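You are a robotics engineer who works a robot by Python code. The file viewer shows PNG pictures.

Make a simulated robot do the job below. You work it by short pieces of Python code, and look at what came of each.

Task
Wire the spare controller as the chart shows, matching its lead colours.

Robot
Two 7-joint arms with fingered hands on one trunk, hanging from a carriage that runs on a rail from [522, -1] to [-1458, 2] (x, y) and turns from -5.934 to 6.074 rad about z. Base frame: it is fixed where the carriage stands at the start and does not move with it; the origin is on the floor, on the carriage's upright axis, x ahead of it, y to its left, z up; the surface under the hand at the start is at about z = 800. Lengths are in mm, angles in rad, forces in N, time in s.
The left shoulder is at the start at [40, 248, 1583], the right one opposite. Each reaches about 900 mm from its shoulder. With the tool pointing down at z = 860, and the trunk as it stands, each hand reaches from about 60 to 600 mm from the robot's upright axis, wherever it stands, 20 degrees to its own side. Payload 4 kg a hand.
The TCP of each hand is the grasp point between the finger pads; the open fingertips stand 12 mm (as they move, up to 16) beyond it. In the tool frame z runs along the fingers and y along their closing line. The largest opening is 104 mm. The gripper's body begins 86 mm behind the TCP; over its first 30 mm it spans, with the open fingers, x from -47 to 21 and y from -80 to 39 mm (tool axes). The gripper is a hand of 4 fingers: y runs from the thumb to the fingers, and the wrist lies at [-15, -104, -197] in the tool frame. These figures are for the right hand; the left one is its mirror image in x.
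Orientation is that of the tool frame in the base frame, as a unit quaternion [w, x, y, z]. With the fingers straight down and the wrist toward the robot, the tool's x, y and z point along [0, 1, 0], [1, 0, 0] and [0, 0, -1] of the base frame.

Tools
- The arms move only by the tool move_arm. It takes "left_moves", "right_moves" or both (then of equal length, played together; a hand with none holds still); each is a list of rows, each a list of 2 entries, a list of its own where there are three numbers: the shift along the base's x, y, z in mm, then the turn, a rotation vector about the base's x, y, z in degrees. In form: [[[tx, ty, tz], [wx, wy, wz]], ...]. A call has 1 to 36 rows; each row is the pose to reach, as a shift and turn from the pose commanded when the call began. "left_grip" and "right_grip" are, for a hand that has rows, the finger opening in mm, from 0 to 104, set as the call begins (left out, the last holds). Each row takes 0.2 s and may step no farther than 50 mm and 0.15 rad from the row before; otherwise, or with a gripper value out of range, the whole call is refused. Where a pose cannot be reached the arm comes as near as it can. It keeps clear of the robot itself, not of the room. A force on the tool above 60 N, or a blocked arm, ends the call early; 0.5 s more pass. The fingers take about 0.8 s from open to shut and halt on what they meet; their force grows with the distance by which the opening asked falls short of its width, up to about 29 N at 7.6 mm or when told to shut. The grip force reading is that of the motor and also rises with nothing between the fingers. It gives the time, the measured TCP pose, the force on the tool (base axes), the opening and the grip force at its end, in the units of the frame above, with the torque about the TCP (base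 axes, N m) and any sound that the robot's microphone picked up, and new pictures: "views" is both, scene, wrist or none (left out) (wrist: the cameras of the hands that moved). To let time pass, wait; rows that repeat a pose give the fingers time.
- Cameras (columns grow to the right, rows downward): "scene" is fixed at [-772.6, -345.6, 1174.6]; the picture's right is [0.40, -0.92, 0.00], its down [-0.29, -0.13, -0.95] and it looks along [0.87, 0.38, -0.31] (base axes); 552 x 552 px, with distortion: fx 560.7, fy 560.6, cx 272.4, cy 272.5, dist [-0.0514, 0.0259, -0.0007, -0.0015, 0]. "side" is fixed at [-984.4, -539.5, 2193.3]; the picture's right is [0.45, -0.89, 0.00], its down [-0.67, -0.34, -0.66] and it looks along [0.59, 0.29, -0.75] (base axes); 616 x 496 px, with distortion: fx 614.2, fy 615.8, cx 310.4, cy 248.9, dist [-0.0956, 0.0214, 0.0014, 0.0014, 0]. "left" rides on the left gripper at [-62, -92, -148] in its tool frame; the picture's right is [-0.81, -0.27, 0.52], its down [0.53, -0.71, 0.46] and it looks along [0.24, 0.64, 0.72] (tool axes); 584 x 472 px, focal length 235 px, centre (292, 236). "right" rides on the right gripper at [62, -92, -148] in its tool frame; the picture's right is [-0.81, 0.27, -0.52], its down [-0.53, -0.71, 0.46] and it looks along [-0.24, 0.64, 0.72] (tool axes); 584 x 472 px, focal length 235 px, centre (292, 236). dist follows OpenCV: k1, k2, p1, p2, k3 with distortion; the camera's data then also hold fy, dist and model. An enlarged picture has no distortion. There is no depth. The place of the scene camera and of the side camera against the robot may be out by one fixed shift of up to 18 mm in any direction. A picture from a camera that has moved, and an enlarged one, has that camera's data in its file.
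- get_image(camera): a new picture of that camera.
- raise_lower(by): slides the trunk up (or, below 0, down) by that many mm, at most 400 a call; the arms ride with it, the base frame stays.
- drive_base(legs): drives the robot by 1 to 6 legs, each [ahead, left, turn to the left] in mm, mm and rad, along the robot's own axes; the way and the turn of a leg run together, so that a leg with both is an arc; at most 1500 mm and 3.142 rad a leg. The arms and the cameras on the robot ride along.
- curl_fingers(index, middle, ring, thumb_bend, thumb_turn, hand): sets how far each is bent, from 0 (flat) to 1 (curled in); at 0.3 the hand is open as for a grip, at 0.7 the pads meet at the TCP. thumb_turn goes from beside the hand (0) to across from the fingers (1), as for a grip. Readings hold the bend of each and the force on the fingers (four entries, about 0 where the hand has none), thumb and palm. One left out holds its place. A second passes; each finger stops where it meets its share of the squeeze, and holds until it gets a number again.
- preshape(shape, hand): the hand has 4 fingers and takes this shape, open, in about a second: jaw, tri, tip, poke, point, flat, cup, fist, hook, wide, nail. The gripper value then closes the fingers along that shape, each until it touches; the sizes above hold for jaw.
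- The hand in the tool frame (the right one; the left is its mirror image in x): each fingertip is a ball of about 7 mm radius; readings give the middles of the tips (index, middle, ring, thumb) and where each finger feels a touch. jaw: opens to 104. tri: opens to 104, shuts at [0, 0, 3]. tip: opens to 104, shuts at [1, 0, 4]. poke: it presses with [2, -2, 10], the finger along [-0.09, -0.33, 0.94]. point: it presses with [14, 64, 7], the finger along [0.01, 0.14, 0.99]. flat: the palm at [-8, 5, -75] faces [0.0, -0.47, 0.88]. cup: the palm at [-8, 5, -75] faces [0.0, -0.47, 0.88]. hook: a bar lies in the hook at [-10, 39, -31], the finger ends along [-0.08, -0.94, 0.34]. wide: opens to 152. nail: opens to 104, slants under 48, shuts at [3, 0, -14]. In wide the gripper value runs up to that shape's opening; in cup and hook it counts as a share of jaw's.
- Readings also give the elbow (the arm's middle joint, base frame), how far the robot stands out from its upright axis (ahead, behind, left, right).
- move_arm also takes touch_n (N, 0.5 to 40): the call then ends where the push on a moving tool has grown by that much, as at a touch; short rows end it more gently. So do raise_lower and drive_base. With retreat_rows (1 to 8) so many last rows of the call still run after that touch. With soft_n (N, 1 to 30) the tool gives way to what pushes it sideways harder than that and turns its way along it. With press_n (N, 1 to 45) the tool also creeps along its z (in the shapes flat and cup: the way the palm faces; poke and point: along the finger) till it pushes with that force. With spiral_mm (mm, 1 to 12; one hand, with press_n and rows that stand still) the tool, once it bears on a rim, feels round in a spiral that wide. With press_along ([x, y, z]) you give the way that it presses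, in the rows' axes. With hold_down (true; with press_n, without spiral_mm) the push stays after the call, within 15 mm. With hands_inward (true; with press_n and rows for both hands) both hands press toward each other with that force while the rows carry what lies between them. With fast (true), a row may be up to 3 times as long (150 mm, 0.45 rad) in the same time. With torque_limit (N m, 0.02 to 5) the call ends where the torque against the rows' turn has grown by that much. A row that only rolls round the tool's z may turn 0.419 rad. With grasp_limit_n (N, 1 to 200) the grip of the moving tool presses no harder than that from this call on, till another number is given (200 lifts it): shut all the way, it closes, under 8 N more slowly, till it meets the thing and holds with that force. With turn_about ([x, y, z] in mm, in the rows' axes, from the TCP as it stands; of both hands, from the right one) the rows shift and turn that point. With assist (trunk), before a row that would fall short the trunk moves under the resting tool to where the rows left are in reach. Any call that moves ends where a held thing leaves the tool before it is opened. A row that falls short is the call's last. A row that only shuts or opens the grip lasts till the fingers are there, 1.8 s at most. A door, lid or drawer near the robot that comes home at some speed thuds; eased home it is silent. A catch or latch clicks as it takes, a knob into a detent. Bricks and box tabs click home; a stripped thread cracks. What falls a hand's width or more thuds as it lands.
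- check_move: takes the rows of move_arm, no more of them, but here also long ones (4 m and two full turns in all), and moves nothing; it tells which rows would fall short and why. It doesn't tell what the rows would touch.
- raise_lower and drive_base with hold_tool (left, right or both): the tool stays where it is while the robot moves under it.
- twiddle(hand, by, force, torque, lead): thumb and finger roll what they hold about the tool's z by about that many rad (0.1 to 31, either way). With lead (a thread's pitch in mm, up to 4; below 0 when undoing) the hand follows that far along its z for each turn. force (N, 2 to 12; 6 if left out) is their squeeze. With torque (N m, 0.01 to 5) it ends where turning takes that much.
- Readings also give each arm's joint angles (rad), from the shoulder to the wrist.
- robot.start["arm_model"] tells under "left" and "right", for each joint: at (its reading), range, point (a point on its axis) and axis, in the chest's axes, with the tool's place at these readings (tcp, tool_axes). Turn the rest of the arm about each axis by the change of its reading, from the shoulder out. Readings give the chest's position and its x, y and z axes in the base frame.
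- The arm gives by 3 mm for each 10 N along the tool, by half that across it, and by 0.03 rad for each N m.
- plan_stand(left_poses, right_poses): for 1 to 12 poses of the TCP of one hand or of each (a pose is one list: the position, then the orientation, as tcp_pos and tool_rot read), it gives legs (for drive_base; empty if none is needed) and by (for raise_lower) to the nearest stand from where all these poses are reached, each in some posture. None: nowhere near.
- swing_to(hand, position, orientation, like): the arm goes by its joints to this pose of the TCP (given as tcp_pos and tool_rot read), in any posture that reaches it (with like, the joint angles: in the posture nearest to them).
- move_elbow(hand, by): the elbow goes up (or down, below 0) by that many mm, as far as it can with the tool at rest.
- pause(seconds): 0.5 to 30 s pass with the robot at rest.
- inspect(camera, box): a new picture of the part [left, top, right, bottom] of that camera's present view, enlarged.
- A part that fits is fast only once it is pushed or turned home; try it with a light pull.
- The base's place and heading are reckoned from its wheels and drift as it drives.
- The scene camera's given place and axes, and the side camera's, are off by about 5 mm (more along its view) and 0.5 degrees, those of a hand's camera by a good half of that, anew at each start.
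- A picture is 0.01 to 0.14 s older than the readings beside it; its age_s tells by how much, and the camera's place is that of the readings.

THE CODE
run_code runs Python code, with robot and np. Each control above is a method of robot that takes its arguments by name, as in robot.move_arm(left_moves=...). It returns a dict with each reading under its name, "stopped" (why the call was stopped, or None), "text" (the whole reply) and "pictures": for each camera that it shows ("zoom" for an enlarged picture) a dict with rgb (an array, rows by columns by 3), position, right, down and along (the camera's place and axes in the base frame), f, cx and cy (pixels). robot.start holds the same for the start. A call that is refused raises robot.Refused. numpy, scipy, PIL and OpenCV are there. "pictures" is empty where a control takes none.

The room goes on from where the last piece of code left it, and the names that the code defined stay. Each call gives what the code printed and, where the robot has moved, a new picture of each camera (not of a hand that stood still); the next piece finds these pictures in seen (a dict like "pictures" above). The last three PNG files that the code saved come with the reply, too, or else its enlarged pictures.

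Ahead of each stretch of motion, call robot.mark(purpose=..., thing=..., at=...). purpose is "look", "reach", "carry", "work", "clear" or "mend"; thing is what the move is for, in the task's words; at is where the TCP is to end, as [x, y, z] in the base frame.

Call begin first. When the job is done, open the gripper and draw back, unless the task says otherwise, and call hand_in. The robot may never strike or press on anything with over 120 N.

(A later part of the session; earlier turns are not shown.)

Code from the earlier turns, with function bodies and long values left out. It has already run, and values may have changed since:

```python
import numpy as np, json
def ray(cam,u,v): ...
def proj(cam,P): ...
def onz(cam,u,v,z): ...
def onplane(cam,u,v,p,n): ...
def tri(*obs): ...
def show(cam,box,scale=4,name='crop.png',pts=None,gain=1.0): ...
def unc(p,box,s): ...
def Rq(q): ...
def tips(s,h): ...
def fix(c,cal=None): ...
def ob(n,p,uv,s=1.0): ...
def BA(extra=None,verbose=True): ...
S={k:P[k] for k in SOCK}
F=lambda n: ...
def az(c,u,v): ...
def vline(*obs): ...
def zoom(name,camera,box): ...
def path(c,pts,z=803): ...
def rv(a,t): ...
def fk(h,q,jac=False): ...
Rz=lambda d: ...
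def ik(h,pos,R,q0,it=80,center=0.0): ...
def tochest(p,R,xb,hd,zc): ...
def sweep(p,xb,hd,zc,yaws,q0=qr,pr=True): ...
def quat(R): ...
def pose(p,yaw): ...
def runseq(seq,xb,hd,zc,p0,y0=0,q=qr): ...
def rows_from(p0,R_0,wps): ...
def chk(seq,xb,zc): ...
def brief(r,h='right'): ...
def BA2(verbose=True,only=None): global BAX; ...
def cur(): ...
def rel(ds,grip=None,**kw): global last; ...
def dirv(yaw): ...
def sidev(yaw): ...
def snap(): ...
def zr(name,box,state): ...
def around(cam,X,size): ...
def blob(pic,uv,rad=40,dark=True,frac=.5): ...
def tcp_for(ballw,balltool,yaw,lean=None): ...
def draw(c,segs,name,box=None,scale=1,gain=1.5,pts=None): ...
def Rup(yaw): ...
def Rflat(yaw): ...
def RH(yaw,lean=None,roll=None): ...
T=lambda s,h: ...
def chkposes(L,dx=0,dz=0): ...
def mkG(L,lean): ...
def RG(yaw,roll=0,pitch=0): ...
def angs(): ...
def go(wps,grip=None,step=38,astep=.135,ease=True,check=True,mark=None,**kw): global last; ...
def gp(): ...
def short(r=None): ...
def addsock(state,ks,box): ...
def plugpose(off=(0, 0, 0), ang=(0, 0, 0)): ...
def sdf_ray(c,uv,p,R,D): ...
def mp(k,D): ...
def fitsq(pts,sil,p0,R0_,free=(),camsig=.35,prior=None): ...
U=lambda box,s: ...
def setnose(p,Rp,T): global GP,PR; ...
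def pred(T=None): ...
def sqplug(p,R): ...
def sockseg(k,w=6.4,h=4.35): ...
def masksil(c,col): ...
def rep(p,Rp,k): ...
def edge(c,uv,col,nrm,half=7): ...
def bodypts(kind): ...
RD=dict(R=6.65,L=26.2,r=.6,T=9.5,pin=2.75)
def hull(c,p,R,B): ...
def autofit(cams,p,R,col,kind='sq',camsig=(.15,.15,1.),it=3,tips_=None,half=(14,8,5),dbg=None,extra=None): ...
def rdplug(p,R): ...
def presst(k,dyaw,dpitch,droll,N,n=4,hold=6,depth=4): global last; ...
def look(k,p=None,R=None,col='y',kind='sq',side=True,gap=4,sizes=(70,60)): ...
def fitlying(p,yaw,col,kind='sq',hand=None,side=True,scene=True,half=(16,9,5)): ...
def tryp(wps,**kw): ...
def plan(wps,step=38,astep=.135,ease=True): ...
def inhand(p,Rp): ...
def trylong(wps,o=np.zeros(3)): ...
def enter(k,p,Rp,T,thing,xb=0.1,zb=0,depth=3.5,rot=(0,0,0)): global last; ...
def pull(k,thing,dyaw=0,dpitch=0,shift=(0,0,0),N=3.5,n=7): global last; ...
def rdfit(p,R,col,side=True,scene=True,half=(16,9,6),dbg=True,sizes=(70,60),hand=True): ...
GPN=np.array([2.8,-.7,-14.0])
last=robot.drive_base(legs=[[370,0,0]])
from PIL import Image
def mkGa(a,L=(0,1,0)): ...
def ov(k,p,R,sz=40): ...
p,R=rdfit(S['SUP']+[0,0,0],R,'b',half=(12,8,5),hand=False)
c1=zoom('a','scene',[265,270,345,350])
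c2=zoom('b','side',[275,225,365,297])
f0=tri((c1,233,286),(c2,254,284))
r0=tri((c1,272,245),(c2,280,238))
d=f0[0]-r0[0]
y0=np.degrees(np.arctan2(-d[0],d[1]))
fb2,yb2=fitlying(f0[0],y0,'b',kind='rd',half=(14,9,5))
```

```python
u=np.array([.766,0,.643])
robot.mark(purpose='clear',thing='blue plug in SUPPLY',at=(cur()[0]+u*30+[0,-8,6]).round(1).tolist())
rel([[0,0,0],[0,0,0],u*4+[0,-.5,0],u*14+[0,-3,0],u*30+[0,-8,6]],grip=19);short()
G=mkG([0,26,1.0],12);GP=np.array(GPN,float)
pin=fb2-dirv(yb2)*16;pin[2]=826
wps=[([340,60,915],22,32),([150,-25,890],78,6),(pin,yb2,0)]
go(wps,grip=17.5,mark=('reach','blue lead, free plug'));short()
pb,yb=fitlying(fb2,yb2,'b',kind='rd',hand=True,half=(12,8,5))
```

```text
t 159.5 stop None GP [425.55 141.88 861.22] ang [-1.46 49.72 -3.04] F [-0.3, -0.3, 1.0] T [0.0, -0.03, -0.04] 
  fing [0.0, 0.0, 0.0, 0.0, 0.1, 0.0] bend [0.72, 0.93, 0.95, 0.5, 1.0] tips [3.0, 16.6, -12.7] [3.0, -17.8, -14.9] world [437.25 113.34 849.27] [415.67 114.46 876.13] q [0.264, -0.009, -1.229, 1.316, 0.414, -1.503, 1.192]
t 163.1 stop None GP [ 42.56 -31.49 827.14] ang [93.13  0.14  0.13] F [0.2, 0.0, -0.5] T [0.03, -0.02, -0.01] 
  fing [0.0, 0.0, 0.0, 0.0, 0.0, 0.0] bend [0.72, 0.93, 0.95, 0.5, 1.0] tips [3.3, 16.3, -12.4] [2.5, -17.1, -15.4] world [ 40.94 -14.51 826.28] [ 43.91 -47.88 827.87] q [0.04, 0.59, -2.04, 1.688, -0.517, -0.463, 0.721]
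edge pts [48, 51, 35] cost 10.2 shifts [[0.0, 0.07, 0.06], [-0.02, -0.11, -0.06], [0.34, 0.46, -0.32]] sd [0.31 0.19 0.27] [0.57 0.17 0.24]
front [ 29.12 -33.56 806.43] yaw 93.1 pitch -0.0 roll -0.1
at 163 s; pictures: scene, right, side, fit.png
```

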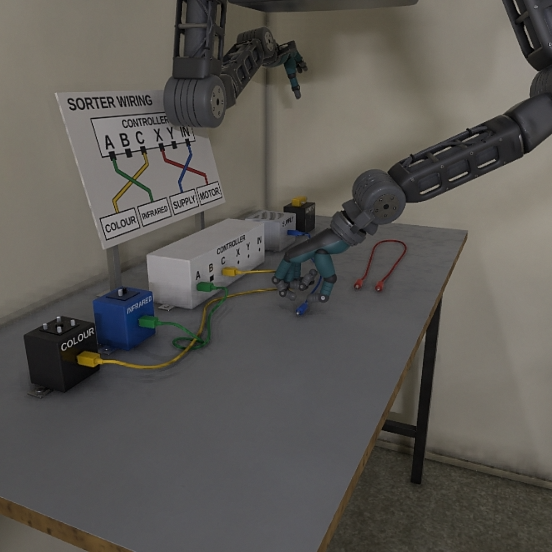

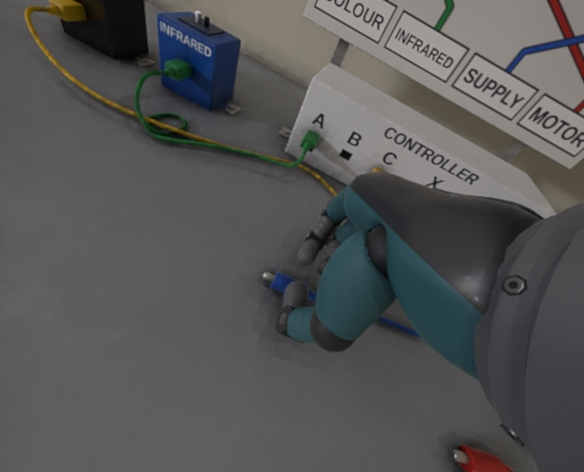

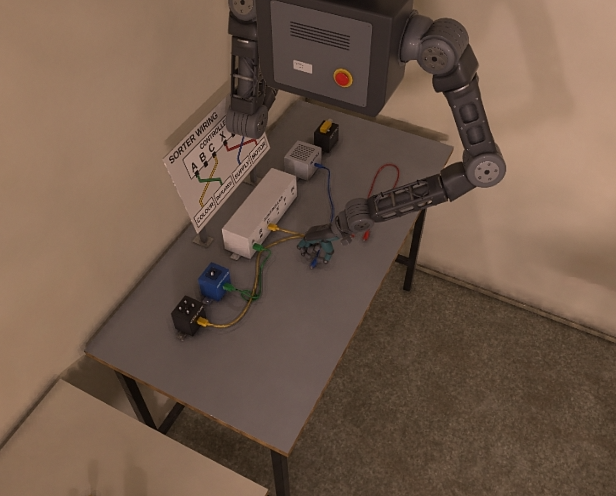

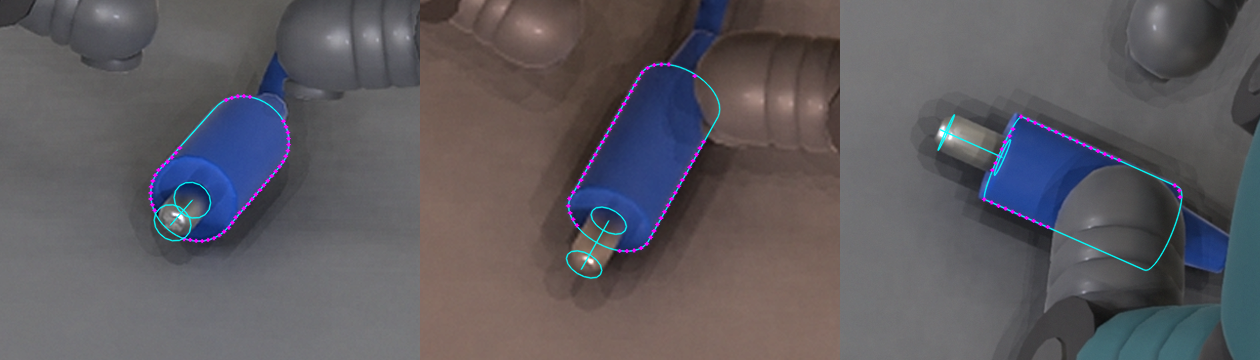

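```python
def tipov(X,sz=50):
    w=tips(last,'right');c1=zoom('a','scene',around('scene',X,sz));c2=zoom('b','side',around('side',X,sz))
    for c,n in ((c1,'a'),(c2,'b')):
        segs=[]
        for t in (w[0],w[3]):
            q=[t+7*(np.cos(a)*c['right']+np.sin(a)*c['down']) for a in np.linspace(0,2*np.pi,25)];segs+=list(zip(q[:-1],q[1:]))
        draw(c,segs,n+'.png')
    return c1,c2
c1,c2=tipov(pin-[0,0,8])
```

```text
at 163 s; pictures: a.png, b.png
```

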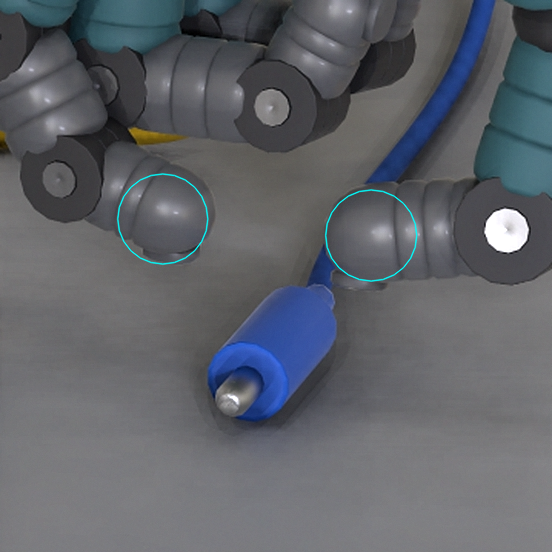

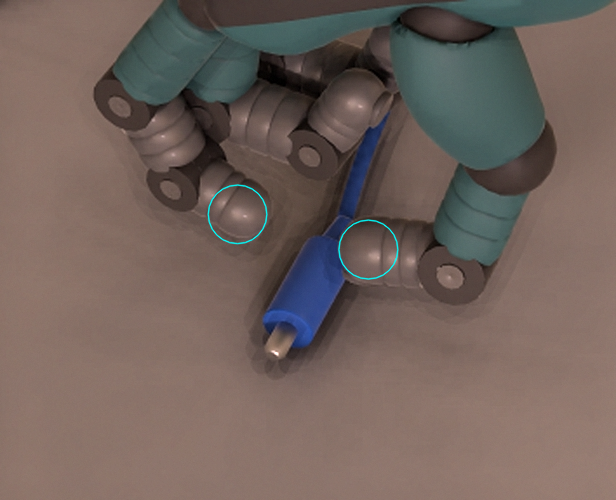

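```python
robot.mark(purpose='reach',thing='blue lead, free plug',at=(cur()[0]+[1.5,-1,-19.5]).round(1).tolist())
rel([[1,-.8,-7],[1.5,-1,-14],[1.5,-1,-17.5]]);short()
rel([[0,0,0]]*3,press_n=3.5,press_along=[0,0,-1]);short()
```

```text
t 164.0 stop None GP [ 45.06 -31.99 808.74] ang [93.13  0.14  0.13] F [0.5, -0.6, -0.2] T [0.03, -0.01, -0.04] 
  fing [0.0, 0.0, 0.1, 0.0, 0.1, 0.1] bend [0.72, 0.93, 0.95, 0.5, 1.0] tips [3.3, 16.3, -12.4] [2.5, -17.1, -15.4] world [ 43.44 -15.01 807.88] [ 46.41 -48.38 809.47] q [0.024, 0.571, -2.012, 1.621, -0.536, -0.415, 0.738]
t 164.9 stop None GP [ 43.26 -33.06 808.04] ang [93.14  0.25  0.13] F [0.7, -0.7, 4.8] T [-0.08, -0.01, 0.01] 
  fing [0.0, 0.1, 0.0, 0.0, 4.8, 0.0] bend [0.72, 0.93, 0.95, 0.5, 1.0] tips [3.3, 16.3, -12.4] [3.4, -15.8, -16.1] world [ 41.64 -16.08 807.15] [ 43.82 -48.22 809.72] q [0.021, 0.569, -2.009, 1.611, -0.538, -0.408, 0.74]
at 165 s; pictures: scene, right, side
```

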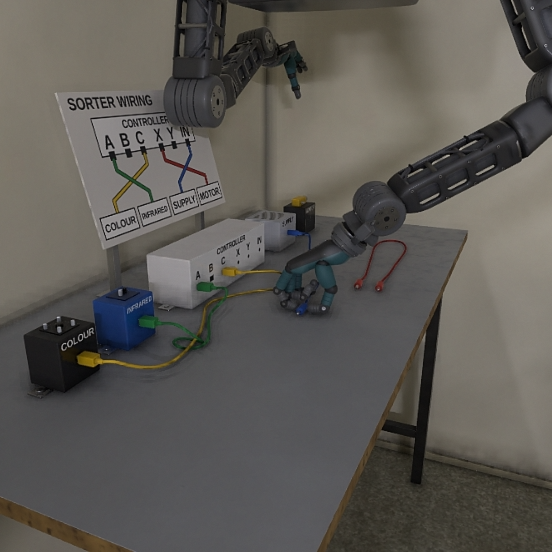

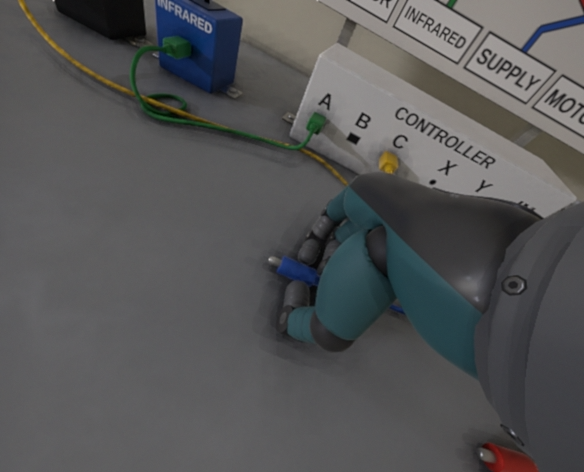

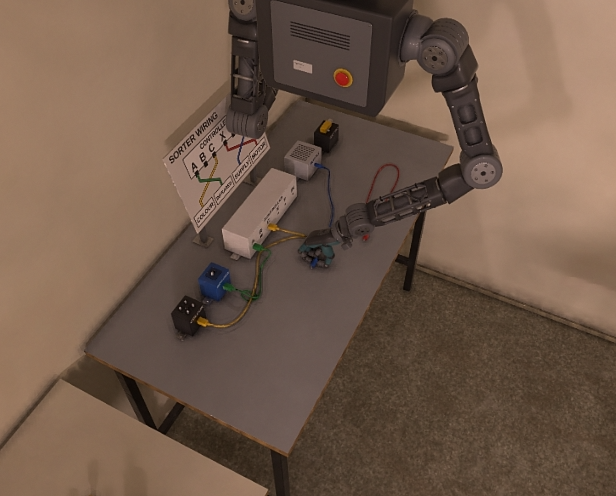

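```python
print(last['right_touch']);c1,c2=tipov(pin-[0,0,14],45)
```

```text
[None, None, None, [-2.7, -18.9, -8.3]]
at 165 s; pictures: a.png, b.png
```

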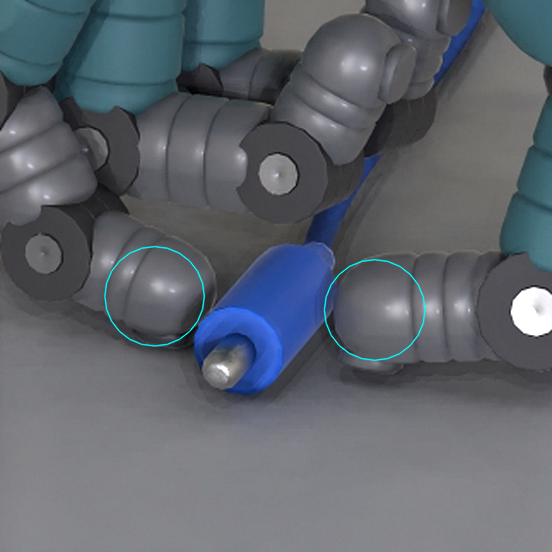

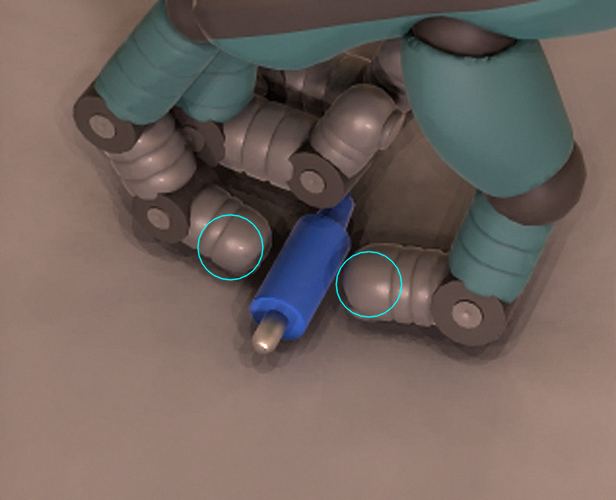

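```python
robot.mark(purpose='reach',thing='blue lead, free plug',at=cur()[0].round(1).tolist())
rel([[0,0,0]]*2,grip=0,grasp_limit_n=6,press_n=3.5,press_along=[0,0,-1]);short();print(last['right_touch'])
if min(last['right_finger forces'][0],last['right_finger forces'][4])>2.5:
    robot.mark(purpose='carry',thing='blue lead plug to IN',at=(cur()[0]+[0,0,14]).round(1).tolist())
    rel([[0,0,3],[0,0,8],[0,0,14]],grip=0,grasp_limit_n=18);short();print(last['right_touch'])
    p,R=rdfit(pb+[0,0,13],Rup(yb),'b',half=(16,9,5));p0,R0=cur();print(p,R[:,0],'tool',R0.T@(p-p0),R0.T@R[:,0])
```

```text
t 166.0 stop None GP [ 43.43 -32.76 807.65] ang [93.14  0.26  0.02] F [0.5, 1.1, 1.3] T [0.02, 0.02, 0.01] 
  fing [4.0, 0.1, 0.0, 0.0, 5.0, 0.0] bend [0.74, 0.96, 0.98, 0.5, 1.0] tips [3.2, 10.9, -14.0] [3.1, -13.1, -15.7] world [ 42.5  -21.2  808.11] [ 44.07 -45.2  808.96] q [0.019, 0.569, -2.007, 1.611, -0.539, -0.408, 0.742]
[[2.7, 5.9, -14.0], None, None, [2.4, -8.6, -13.7]]
t 167.2 stop None GP [ 45.93 -31.86 820.65] ang [93.14  0.26  0.02] F [0.3, 0.2, 0.1] T [0.0, 0.02, 0.0] 
  fing [6.2, 0.0, 0.1, 0.0, 6.5, 0.0] bend [0.74, 1.0, 1.0, 0.5, 1.0] tips [3.0, 9.7, -14.4] [3.1, -13.7, -14.2] world [ 45.33 -21.5  821.42] [ 46.29 -44.86 820.47] q [0.035, 0.588, -2.025, 1.67, -0.515, -0.443, 0.716]
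[[3.3, 6.1, -12.8], None, None, [2.7, -7.2, -13.2]]
edge pts [45, 47, 46] cost 21.7 shifts [[-0.02, 0.06, -0.01], [0.04, -0.09, -0.01], [-2.11, 1.64, 1.09]] sd [0.35 0.19 0.29] [0.59 0.23 0.27]
[ 29.97 -34.86 820.13] [-1.   -0.08  0.02] tool [ 18.44  -2.96 -10.22] [ 0.98 -0.03  0.19]
at 167 s; pictures: scene, right, side, fit.png
```

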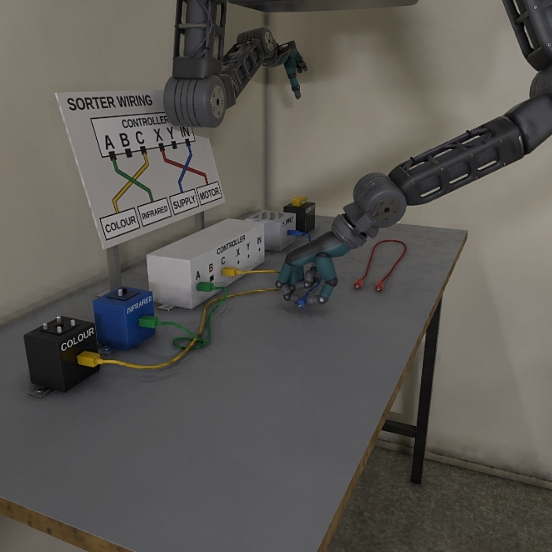

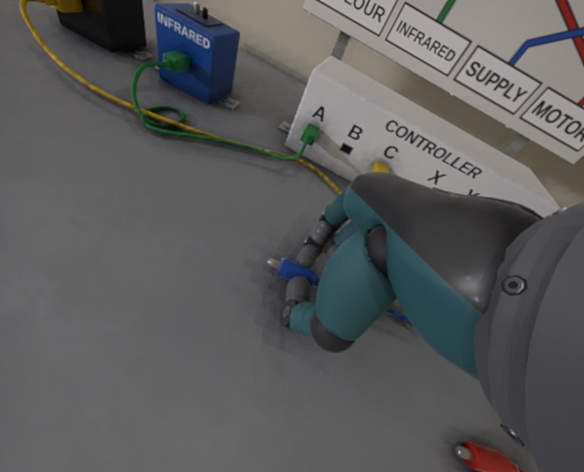

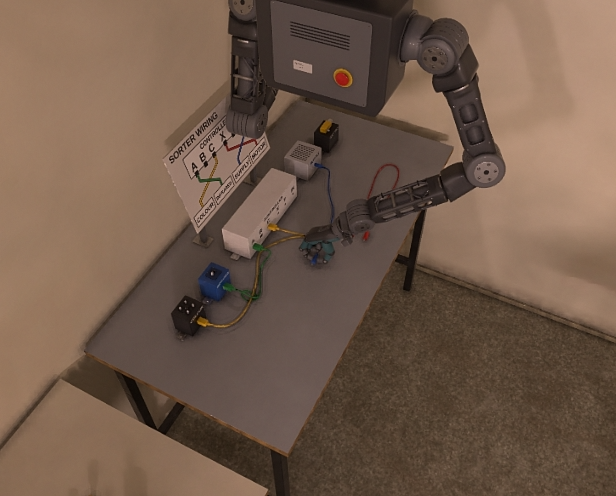

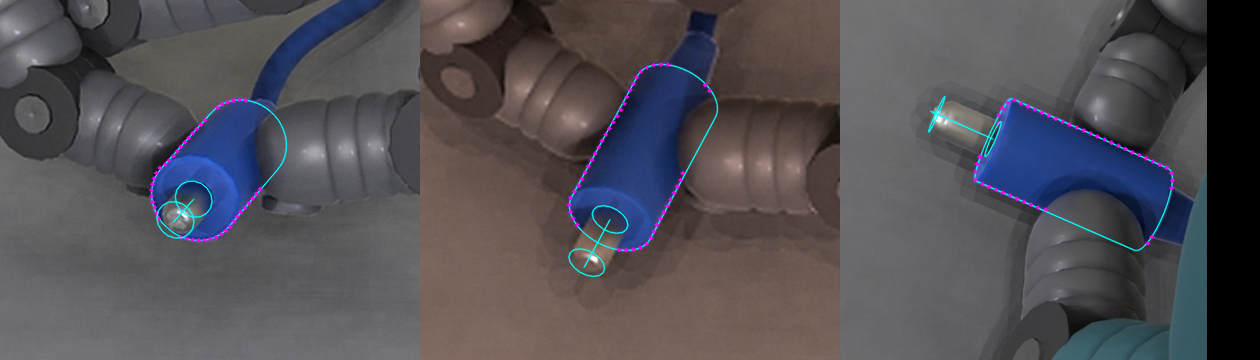

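```python
G=mkGa(R0.T@R[:,0],[0,26,1.0]);setnose(p,R,RD['T']);print(gp(),angs())
wps=[([40,-32,860],90,4),([150,25,885],50,24),(S['IN']+[-10,-38,14],8,43),(S['IN']+[0,-7,0.5],0,45)]
go(wps,grip=0,grasp_limit_n=18,step=32,mark=('carry','blue lead plug to IN'));short()
p,R=pred(RD['T']);print(p,R[:,0]);p,R=rdfit(p,R,'b',half=(16,9,5));p,R=rdfit(p,R,'b',half=(10,7,5));rep(p,R,'IN');print('tip',p+R[:,0]*RD['T']-S['IN'])
ov('IN',p,R)
```

```text
[ 20.2  -35.61 820.33] [94.41  0.23  1.21]
t 170.8 stop None GP [244.76 138.19 835.92] ang [ 0.11 44.8   0.06] F [0.2, -0.1, -0.3] T [-0.04, 0.0, -0.02] 
  fing [6.5, 0.1, 0.1, 0.1, 6.7, 0.0] bend [0.74, 1.0, 1.0, 0.5, 1.0] tips [3.0, 9.7, -14.4] [1.9, -12.7, -15.9] world [254.6  112.1  828.55] [238.96 111.36 844.67] q [-0.171, 0.152, -1.3, 1.567, -0.007, -1.271, 1.44]
[244.77 128.39 835.91] [-0.  1.  0.]
edge pts [49, 30, 35] cost 11.3 shifts [[0.01, 0.01, 0.01], [0.01, 0.01, 0.01], [-0.81, -1.18, -0.88]] sd [0.35 0.2  0.24] [0.57 0.26 0.16]
edge pts [49, 30, 36] cost 10.6 shifts [[-0.0, 0.04, 0.01], [0.02, -0.02, 0.01], [-0.87, -1.14, -0.75]] sd [0.35 0.2  0.25] [0.57 0.26 0.16]
front [247.05 127.78 835.47] nose end [247.19 140.62 835.6 ] at face [ 1.85  0.   -0.68] gap 16.27 yaw -0.6 pitch 0.6 wide axis tilt 45.4
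tip [ 1.78 -6.47 -0.75]
at 171 s; pictures: scene, right, side, fit.png, a.png, b.png
```

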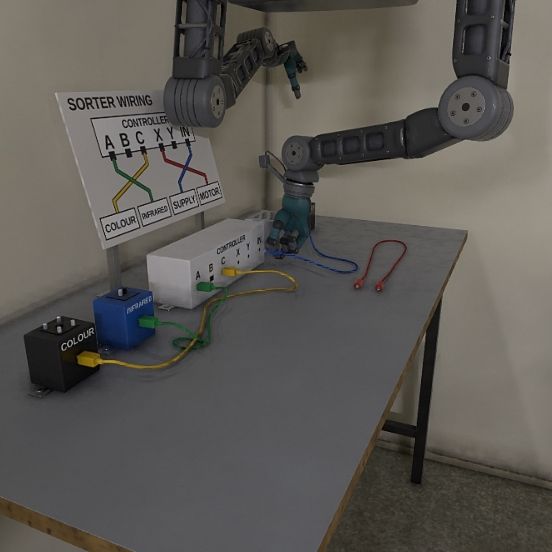

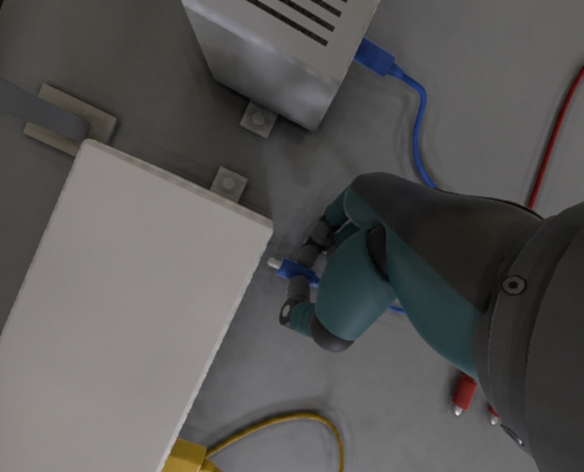

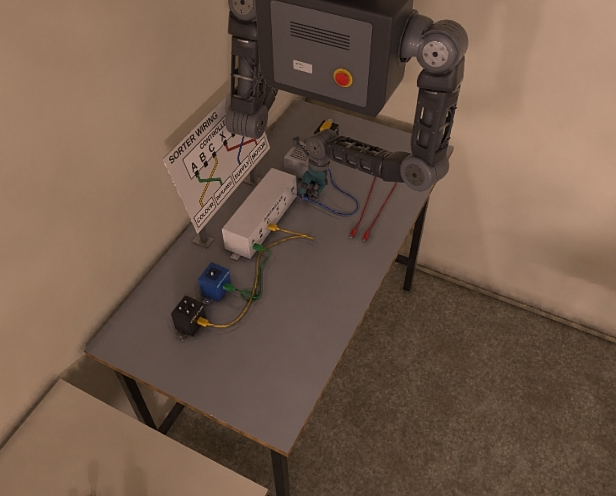

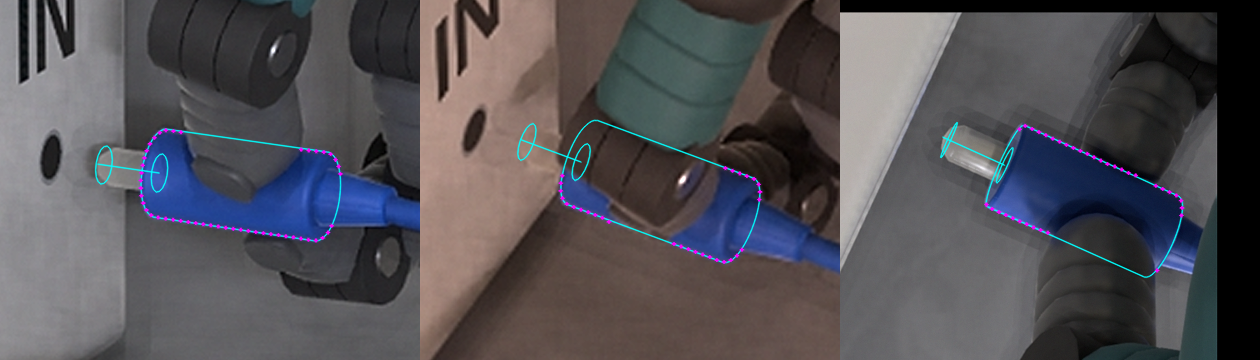

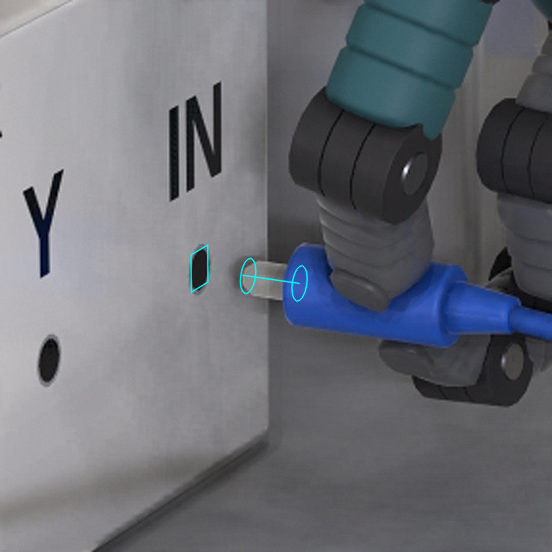

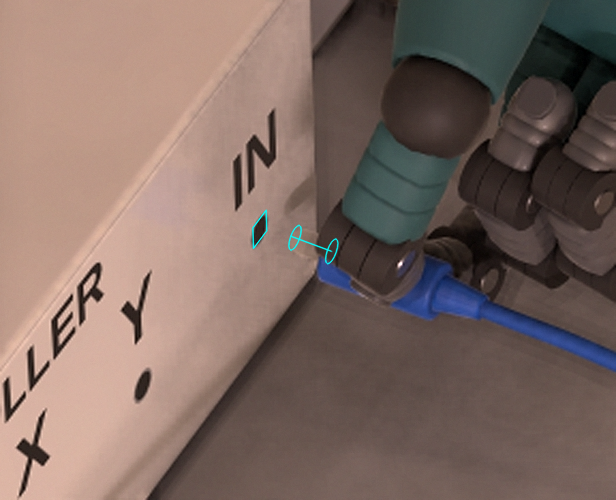

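```python
print(last['right_grip_width'],last['right_gripper_force'],last['right_touch'])
setnose(p,R,RD['T'])
enter('IN',p,R,RD['T'],'blue lead plug into IN',xb=0,zb=0.1,depth=6.5,rot=(-.8,0,.5))
p,R=pred(RD['T']);p,R=rdfit(p,R,'b',half=(14,7,5));rep(p,R,'IN');print('tip',p+R[:,0]*RD['T']-S['IN'])
```

```text
7.8 7.9 [[3.6, 6.5, -12.7], None, None, [3.2, -5.8, -13.8]]
shift [-1.78  6.47  0.85]
t 172.3 stop None GP [245.76 146.29 836.46] ang [ 0.45 45.07 -0.76] F [0.7, -4.2, -1.4] T [0.03, 0.01, -0.04] 
  fing [9.9, 0.1, 0.0, 0.0, 8.5, 0.0] bend [0.74, 1.0, 1.0, 0.5, 1.0] tips [4.1, 10.0, -13.4] [1.9, -12.7, -15.9] world [253.03 122.01 828.95] [237.76 120.16 845.97] q [-0.155, 0.117, -1.319, 1.538, -0.005, -1.293, 1.452]
edge pts [49, 32, 37] cost 15.5 shifts [[0.01, 0.02, 0.04], [-0.02, -0.01, -0.02], [0.27, -2.57, -0.97]] sd [0.34 0.2  0.25] [0.57 0.26 0.16]
front [245.52 137.25 836.29] nose end [245.47 150.09 836.41] at face [0.12 0.   0.03] gap 6.79 yaw 0.2 pitch 0.5 wide axis tilt 45.1
tip [0.11 3.01 0.06]
at 172 s; pictures: scene, right, side, fit.png
```

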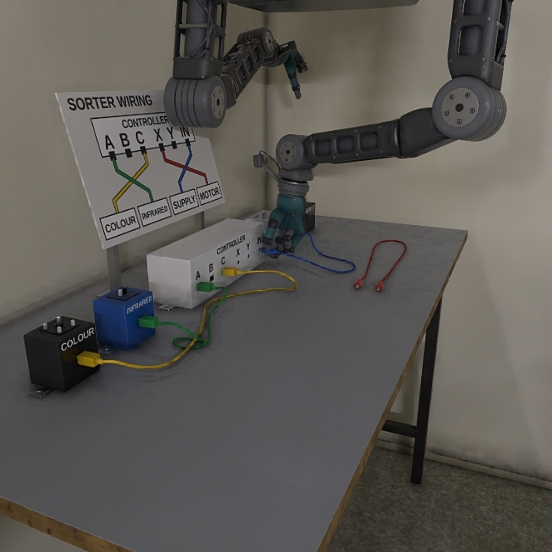

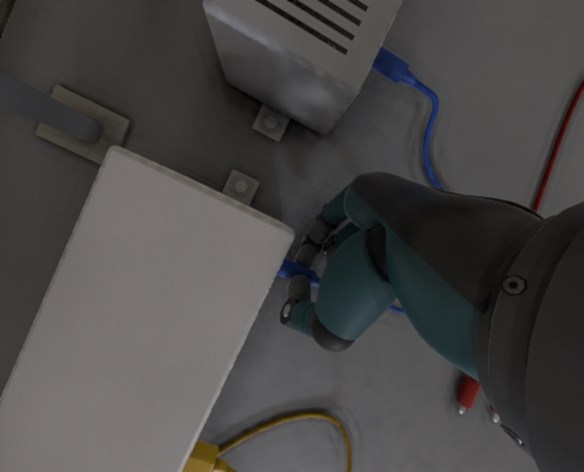

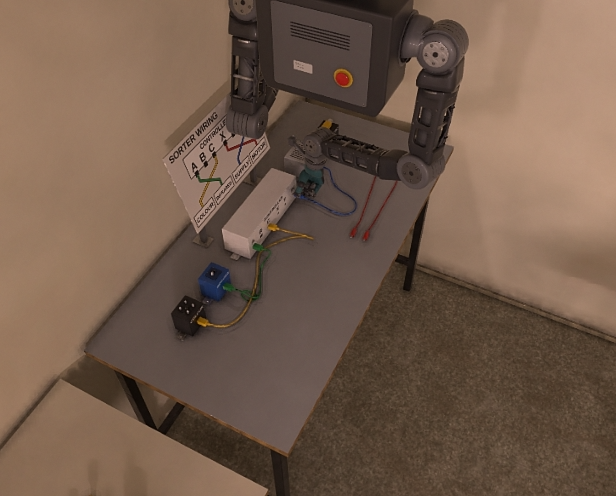

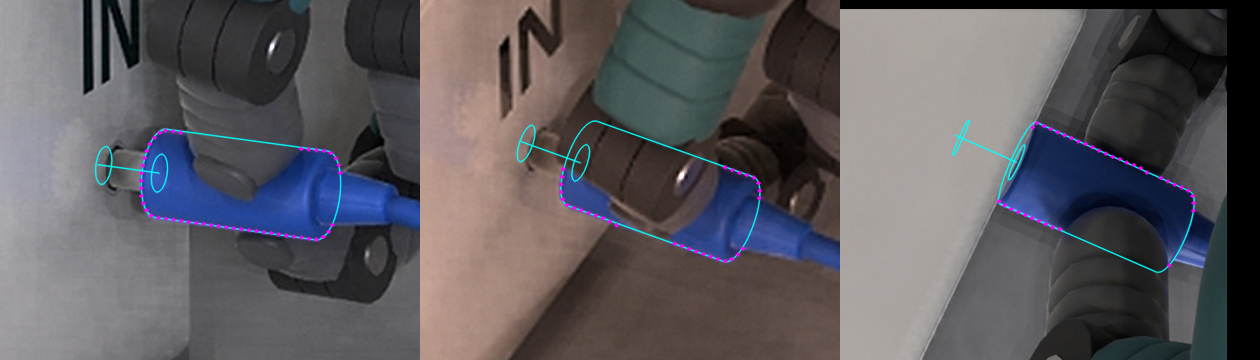

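```python
robot.mark(purpose='work',thing='press blue plug home in IN',at=(cur()[0]+[0,7,0]).round(1).tolist())
presst('IN',-2,-3.5,0,15,n=5,hold=5,depth=3)
p,R=rdfit(S['IN']+[0,-2,0],R,'b',half=(16,9,5),hand=False);rep(p,R,'IN')
```

```text
t 174.4 stop None GP [245.56 154.25 835.64] ang [-1.39 44.89 -4.62] F [2.3, -11.2, -0.4] T [0.1, -0.01, -0.12] 
  fing [16.9, 0.0, 0.0, 0.1, 15.7, 0.1] bend [0.74, 1.0, 1.0, 0.5, 1.0] tips [2.7, 10.6, -12.8] [1.1, -11.3, -16.3] world [251.86 127.94 828.91] [237.86 128.09 846.18] q [-0.162, 0.049, -1.319, 1.482, -0.049, -1.361, 1.499] heard: snap
edge pts [48, 30] cost 8.1 shifts [[-0.0, 0.04, 0.02], [0.0, -0.04, -0.02]] sd [0.37 0.21 0.26] [0.57 0.55 0.2 ]
front [245.44 144.35 836.35] nose end [245.88 157.18 836.41] at face [0.06 0.   0.03] gap -0.3 yaw -2.0 pitch 0.3 wide axis tilt 45.1
at 174 s; pictures: scene, right, side, fit.png
```

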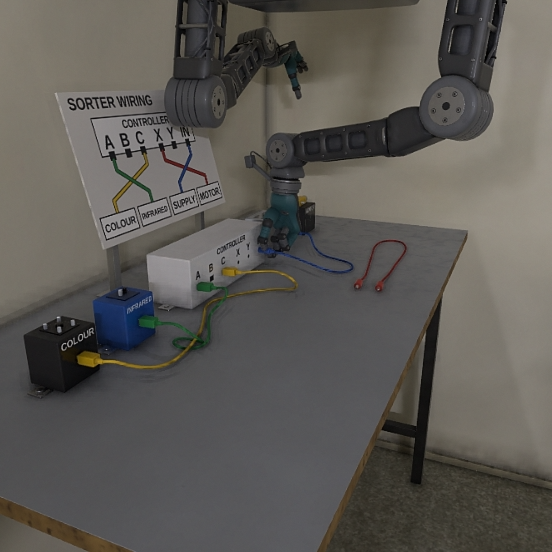

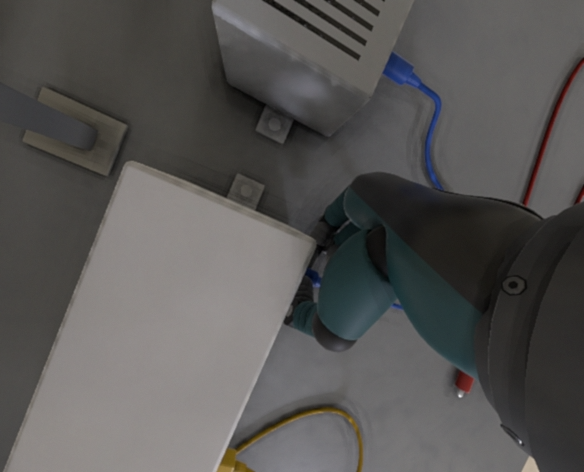

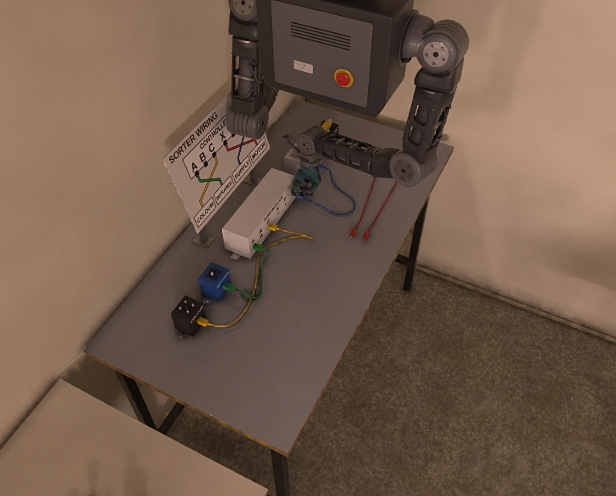

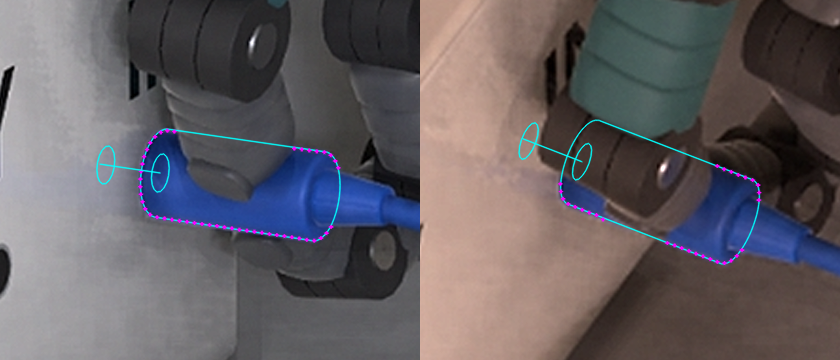

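```python
pull('IN','blue plug in IN',2,3,shift=(0.5,0,-1.5))
p,R=rdfit(S['IN']+[0,0,0],R,'b',half=(12,8,5),hand=False);rep(p,R,'IN')
fr2,yr2=fitlying(np.array([187+9.8,-127,806.6]),97,'r',kind='rd',half=(16,9,5));Image.open('fit.png').save('fit2.png')
fr1,yr1=fitlying(np.array([182+9.8,-88,806.6]),97,'r',kind='rd',half=(16,9,5))
c=zoom('b','side',[300,150,420,247]);draw(c,[],'b.png')
```

```text
t 176.0 stop None GP [244.82 151.12 838.79] ang [ 0.69 44.91 -1.2 ] F [-0.9, 2.9, 0.9] T [-0.02, 0.0, 0.09] 
  fing [16.6, 0.1, 0.0, 0.1, 17.2, 0.1] bend [0.75, 1.0, 1.0, 0.5, 1.0] tips [2.8, 9.4, -12.6] [3.4, -12.2, -15.3] world [251.06 125.68 831.19] [237.07 126.58 847.85] q [-0.159, 0.099, -1.318, 1.525, -0.016, -1.306, 1.45]
edge pts [48, 32] cost 7.9 shifts [[0.02, -0.01, 0.02], [-0.02, 0.01, -0.02]] sd [0.37 0.21 0.26] [0.57 0.5  0.18]
front [244.98 143.9  836.5 ] nose end [246.02 156.69 836.21] at face [-0.38  0.    0.17] gap 0.15 yaw -4.6 pitch -1.3 wide axis tilt 45.1
edge pts [60, 57] cost 9.9 shifts [[0.0, 0.02, 0.01], [-0.0, -0.02, -0.02]] sd [0.35 0.15 0.25] [0.59 0.12 0.19]
front [ 195.17 -128.49  806.65] yaw 97.0 pitch -0.1 roll -0.1
edge pts [61, 58] cost 7.5 shifts [[-0.01, 0.05, 0.01], [0.01, -0.05, -0.02]] sd [0.35 0.16 0.26] [0.58 0.13 0.19]
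front [190.24 -88.46 806.66] yaw 96.9 pitch -0.2 roll 0.1
at 176 s; pictures: scene, right, side, fit2.png, fit.png, b.png
```

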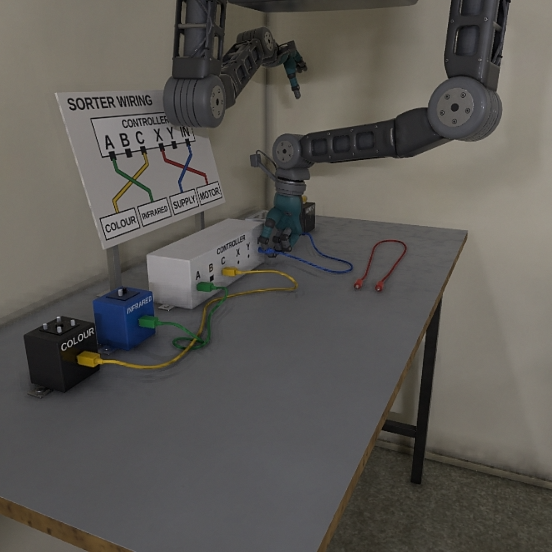

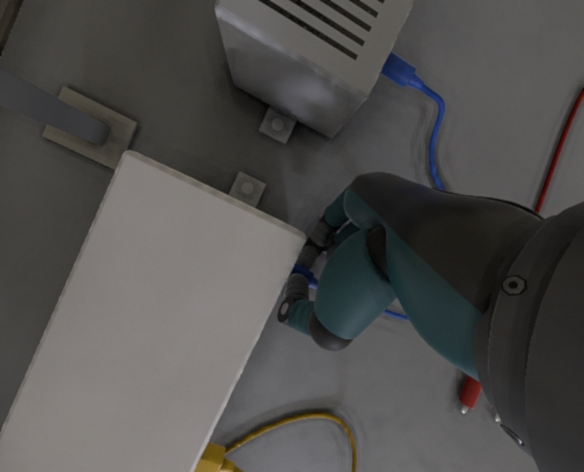

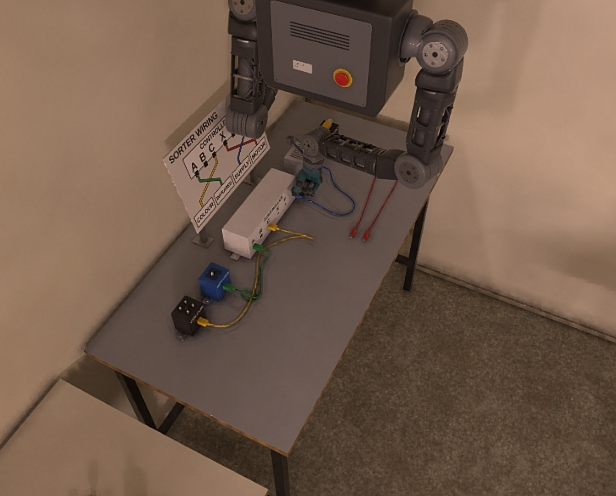

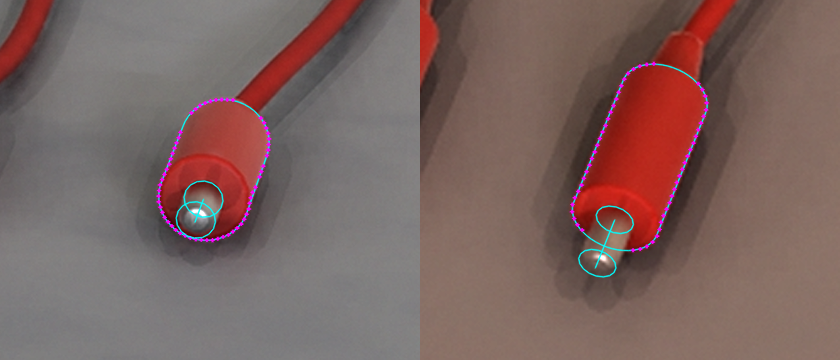

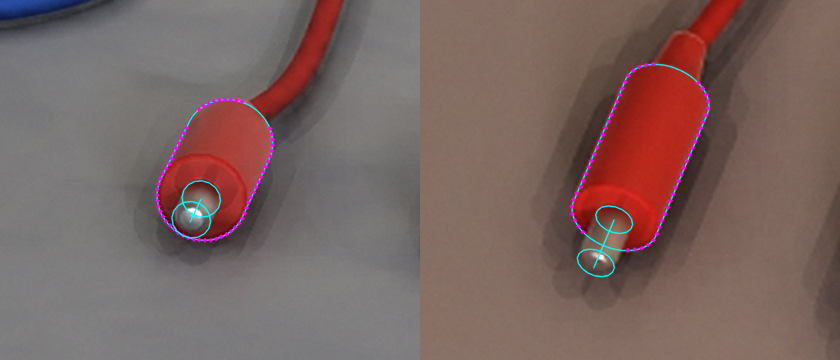

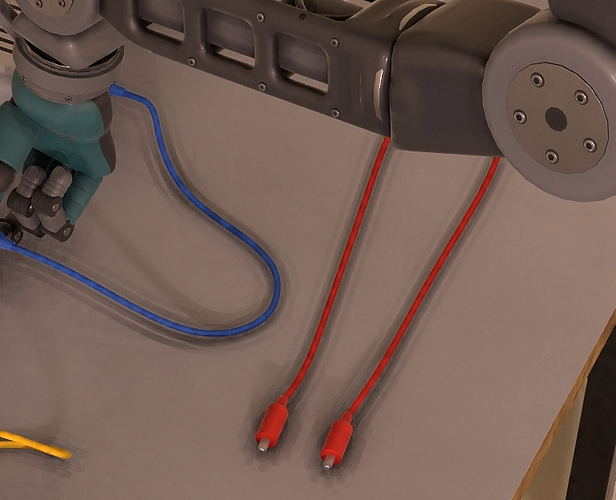

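```python
c=zoom('a','scene',[335,220,425,310]);im=c['rgb'].astype(int)
m=(im[...,0]>im[...,1]*1.8+10)&(im[...,0]>60)
vs,us=np.nonzero(m);P=np.array([onz(c,u,v,802.3) for u,v in zip(us[::7],vs[::7])])
print(P.min(0),P.max(0))
import matplotlib
```

```text
[ 187.47 -133.07  802.3 ] [562.37 -44.54 802.3 ]
Traceback (most recent call last):
  File "code122", line 5, in <module>
    import matplotlib
ModuleNotFoundError: No module named 'matplotlib'
at 176 s; pictures: 635_zoom.png
```

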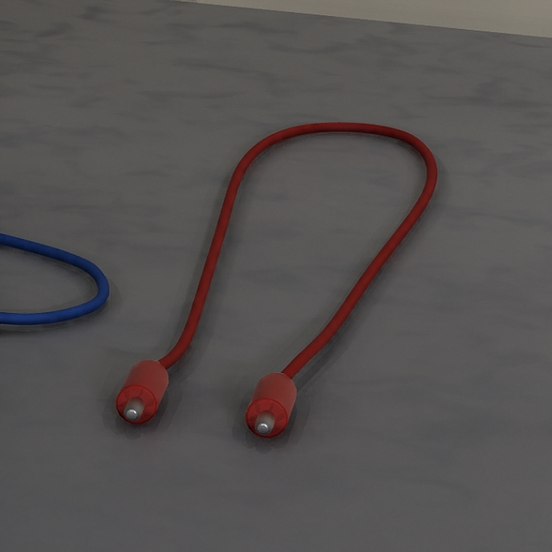

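```python
uv=[(166,362),(186,340),(210,270),(235,180),(255,150),(295,130),(340,127),(395,134),(425,155),(432,178),(415,212),(370,275),(328,335),(295,366)]
P=np.array([onz(c,u,v,802.3 if 0<i<len(uv)-1 else 806) for i,(u,v) in enumerate(uv)]);print(P.round(),np.linalg.norm(np.diff(P,axis=0),axis=1).sum())
```

```text
[[ 235.  -86.  806.]
 [ 270.  -83.  802.]
 [ 347.  -71.  802.]
 [ 461.  -50.  802.]
 [ 506.  -47.  802.]
 [ 541.  -54.  802.]
 [ 553.  -70.  802.]
 [ 552.  -92.  802.]
 [ 526. -110.  802.]
 [ 495. -119.  802.]
 [ 448. -122.  802.]
 [ 365. -124.  802.]
 [ 294. -125.  802.]
 [ 249. -125.  806.]] 662.9581007058441
at 176 s; pictures: none, as the robot has not moved
```

```python
u=np.array([.707,0,.707])
robot.mark(purpose='clear',thing='blue plug in IN',at=(cur()[0]+u*30+[0,-10,6]).round(1).tolist())
rel([[0,0,0],[0,0,0],u*4+[0,-1,0],u*14+[0,-4,0],u*30+[0,-10,6]],grip=17.5);short()
G=mkG([0,26,1.0],10);GP=np.array(GPN,float)
pin=fr2-dirv(yr2)*16-sidev(yr2)*1.2;pin[2]=827
wps=[([262,60,895],20,34),([225,-90,875],80,6),(pin,yr2,0)]
go(wps,mark=('reach','red lead, outer plug'));short()
print('target',pin);c1,c2=tipov(pin-[0,0,8],55)
```

```text
t 178.5 stop None GP [267.02 139.62 863.79] ang [ 0.69 44.91 -1.2 ] F [-0.7, 0.2, 0.6] T [0.02, -0.01, -0.01] 
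  fing [0.0, 0.1, 0.0, 0.0, 0.0, 0.0] bend [0.72, 0.93, 0.95, 0.5, 1.0] tips [2.5, 16.9, -13.7] [2.8, -16.2, -15.6] world [279.46 113.44 851.88] [256.45 114.58 875.72] q [-0.148, 0.143, -1.286, 1.644, 0.016, -1.384, 1.417]
t 182.0 stop None GP [ 209.23 -129.87  825.13] ang [96.75  0.02 -0.35] F [1.0, -0.3, 0.3] T [0.0, 0.0, 0.02] 
  fing [0.0, 0.0, 0.0, 0.1, 0.0, 0.0] bend [0.72, 0.93, 0.95, 0.5, 1.0] tips [2.5, 16.9, -13.7] [2.8, -16.2, -15.6] world [ 207.51 -112.35  825.45] [ 211.22 -145.3   826.13] q [0.471, 0.862, -2.117, 1.85, 0.063, -0.195, 0.244]
target [ 211.19 -127.72  827.  ]
at 182 s; pictures: scene, right, side, a.png, b.png
```

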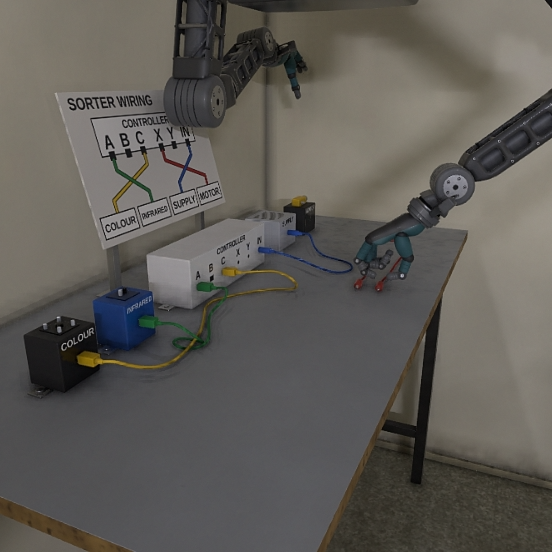

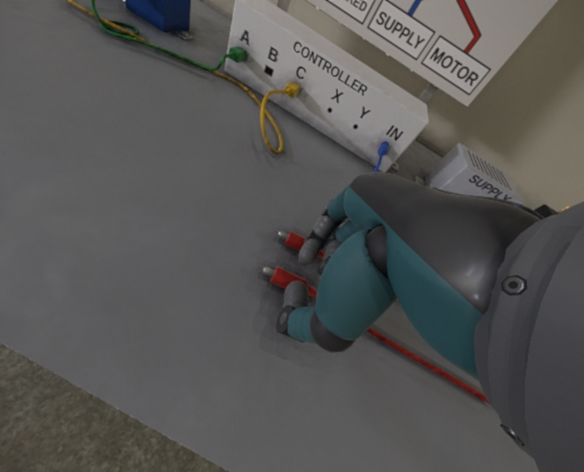

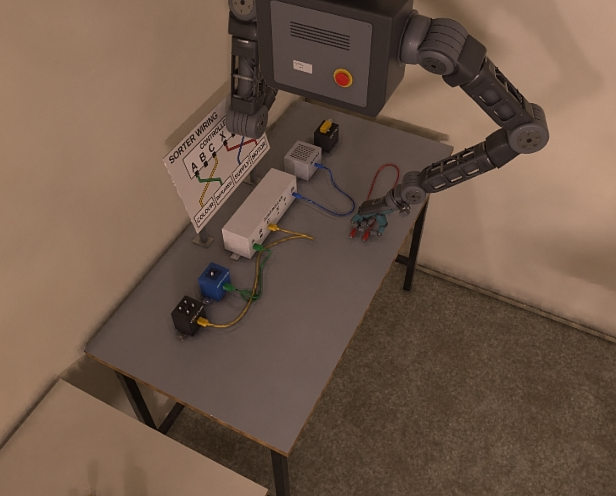

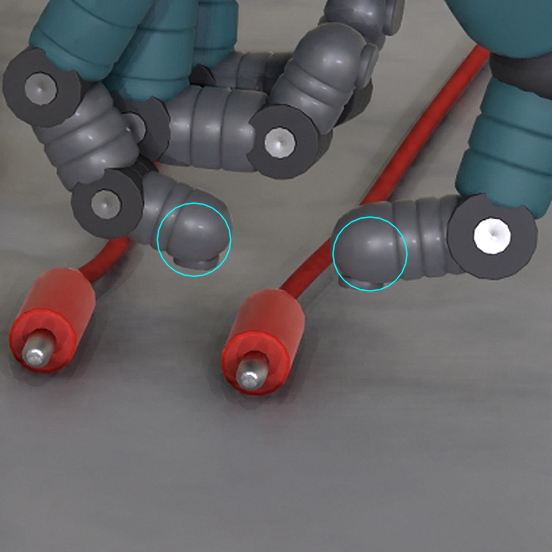

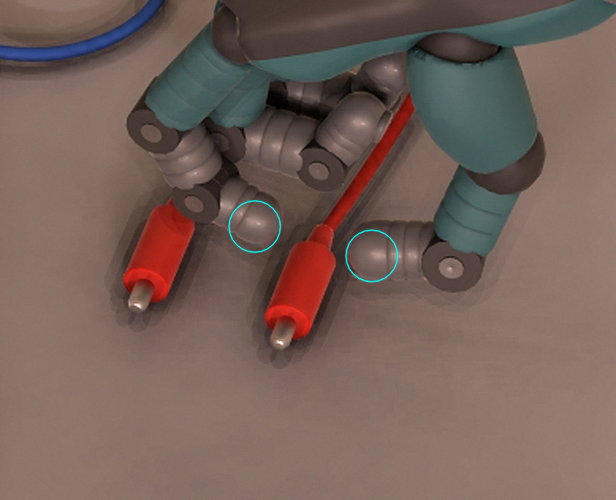

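```python
for nm,a,b in (('index',(195,228),(256,221)),('thumb',(372,244),(373,251)),('dip',(106,204),(194,203)),('pip',(41,89),(151,132))):
    X,e=tri((c1,*a),(c2,*b));d=X-fr2;print(nm,X,e,'side',round(d@sidev(yr2),1),'back',round(-d@dirv(yr2),1),'z',round(d[2],1))
print((fr1-fr2)@sidev(yr2))
```

```text
index [ 207.44 -112.64  827.75] [0.11, 0.11] side 14.2 back 14.1 z 21.1
thumb [ 211.22 -145.64  828.08] [0.01, 0.01] side -19.0 back 13.8 z 21.4
dip [202.35 -96.3  831.89] [0.02, 0.02] side 31.1 back 11.1 z 25.2
pip [202.58 -82.29 853.06] [0.05, 0.05] side 44.9 back 13.0 z 46.4
40.32459484575528
at 182 s; pictures: none, as the robot has not moved
```

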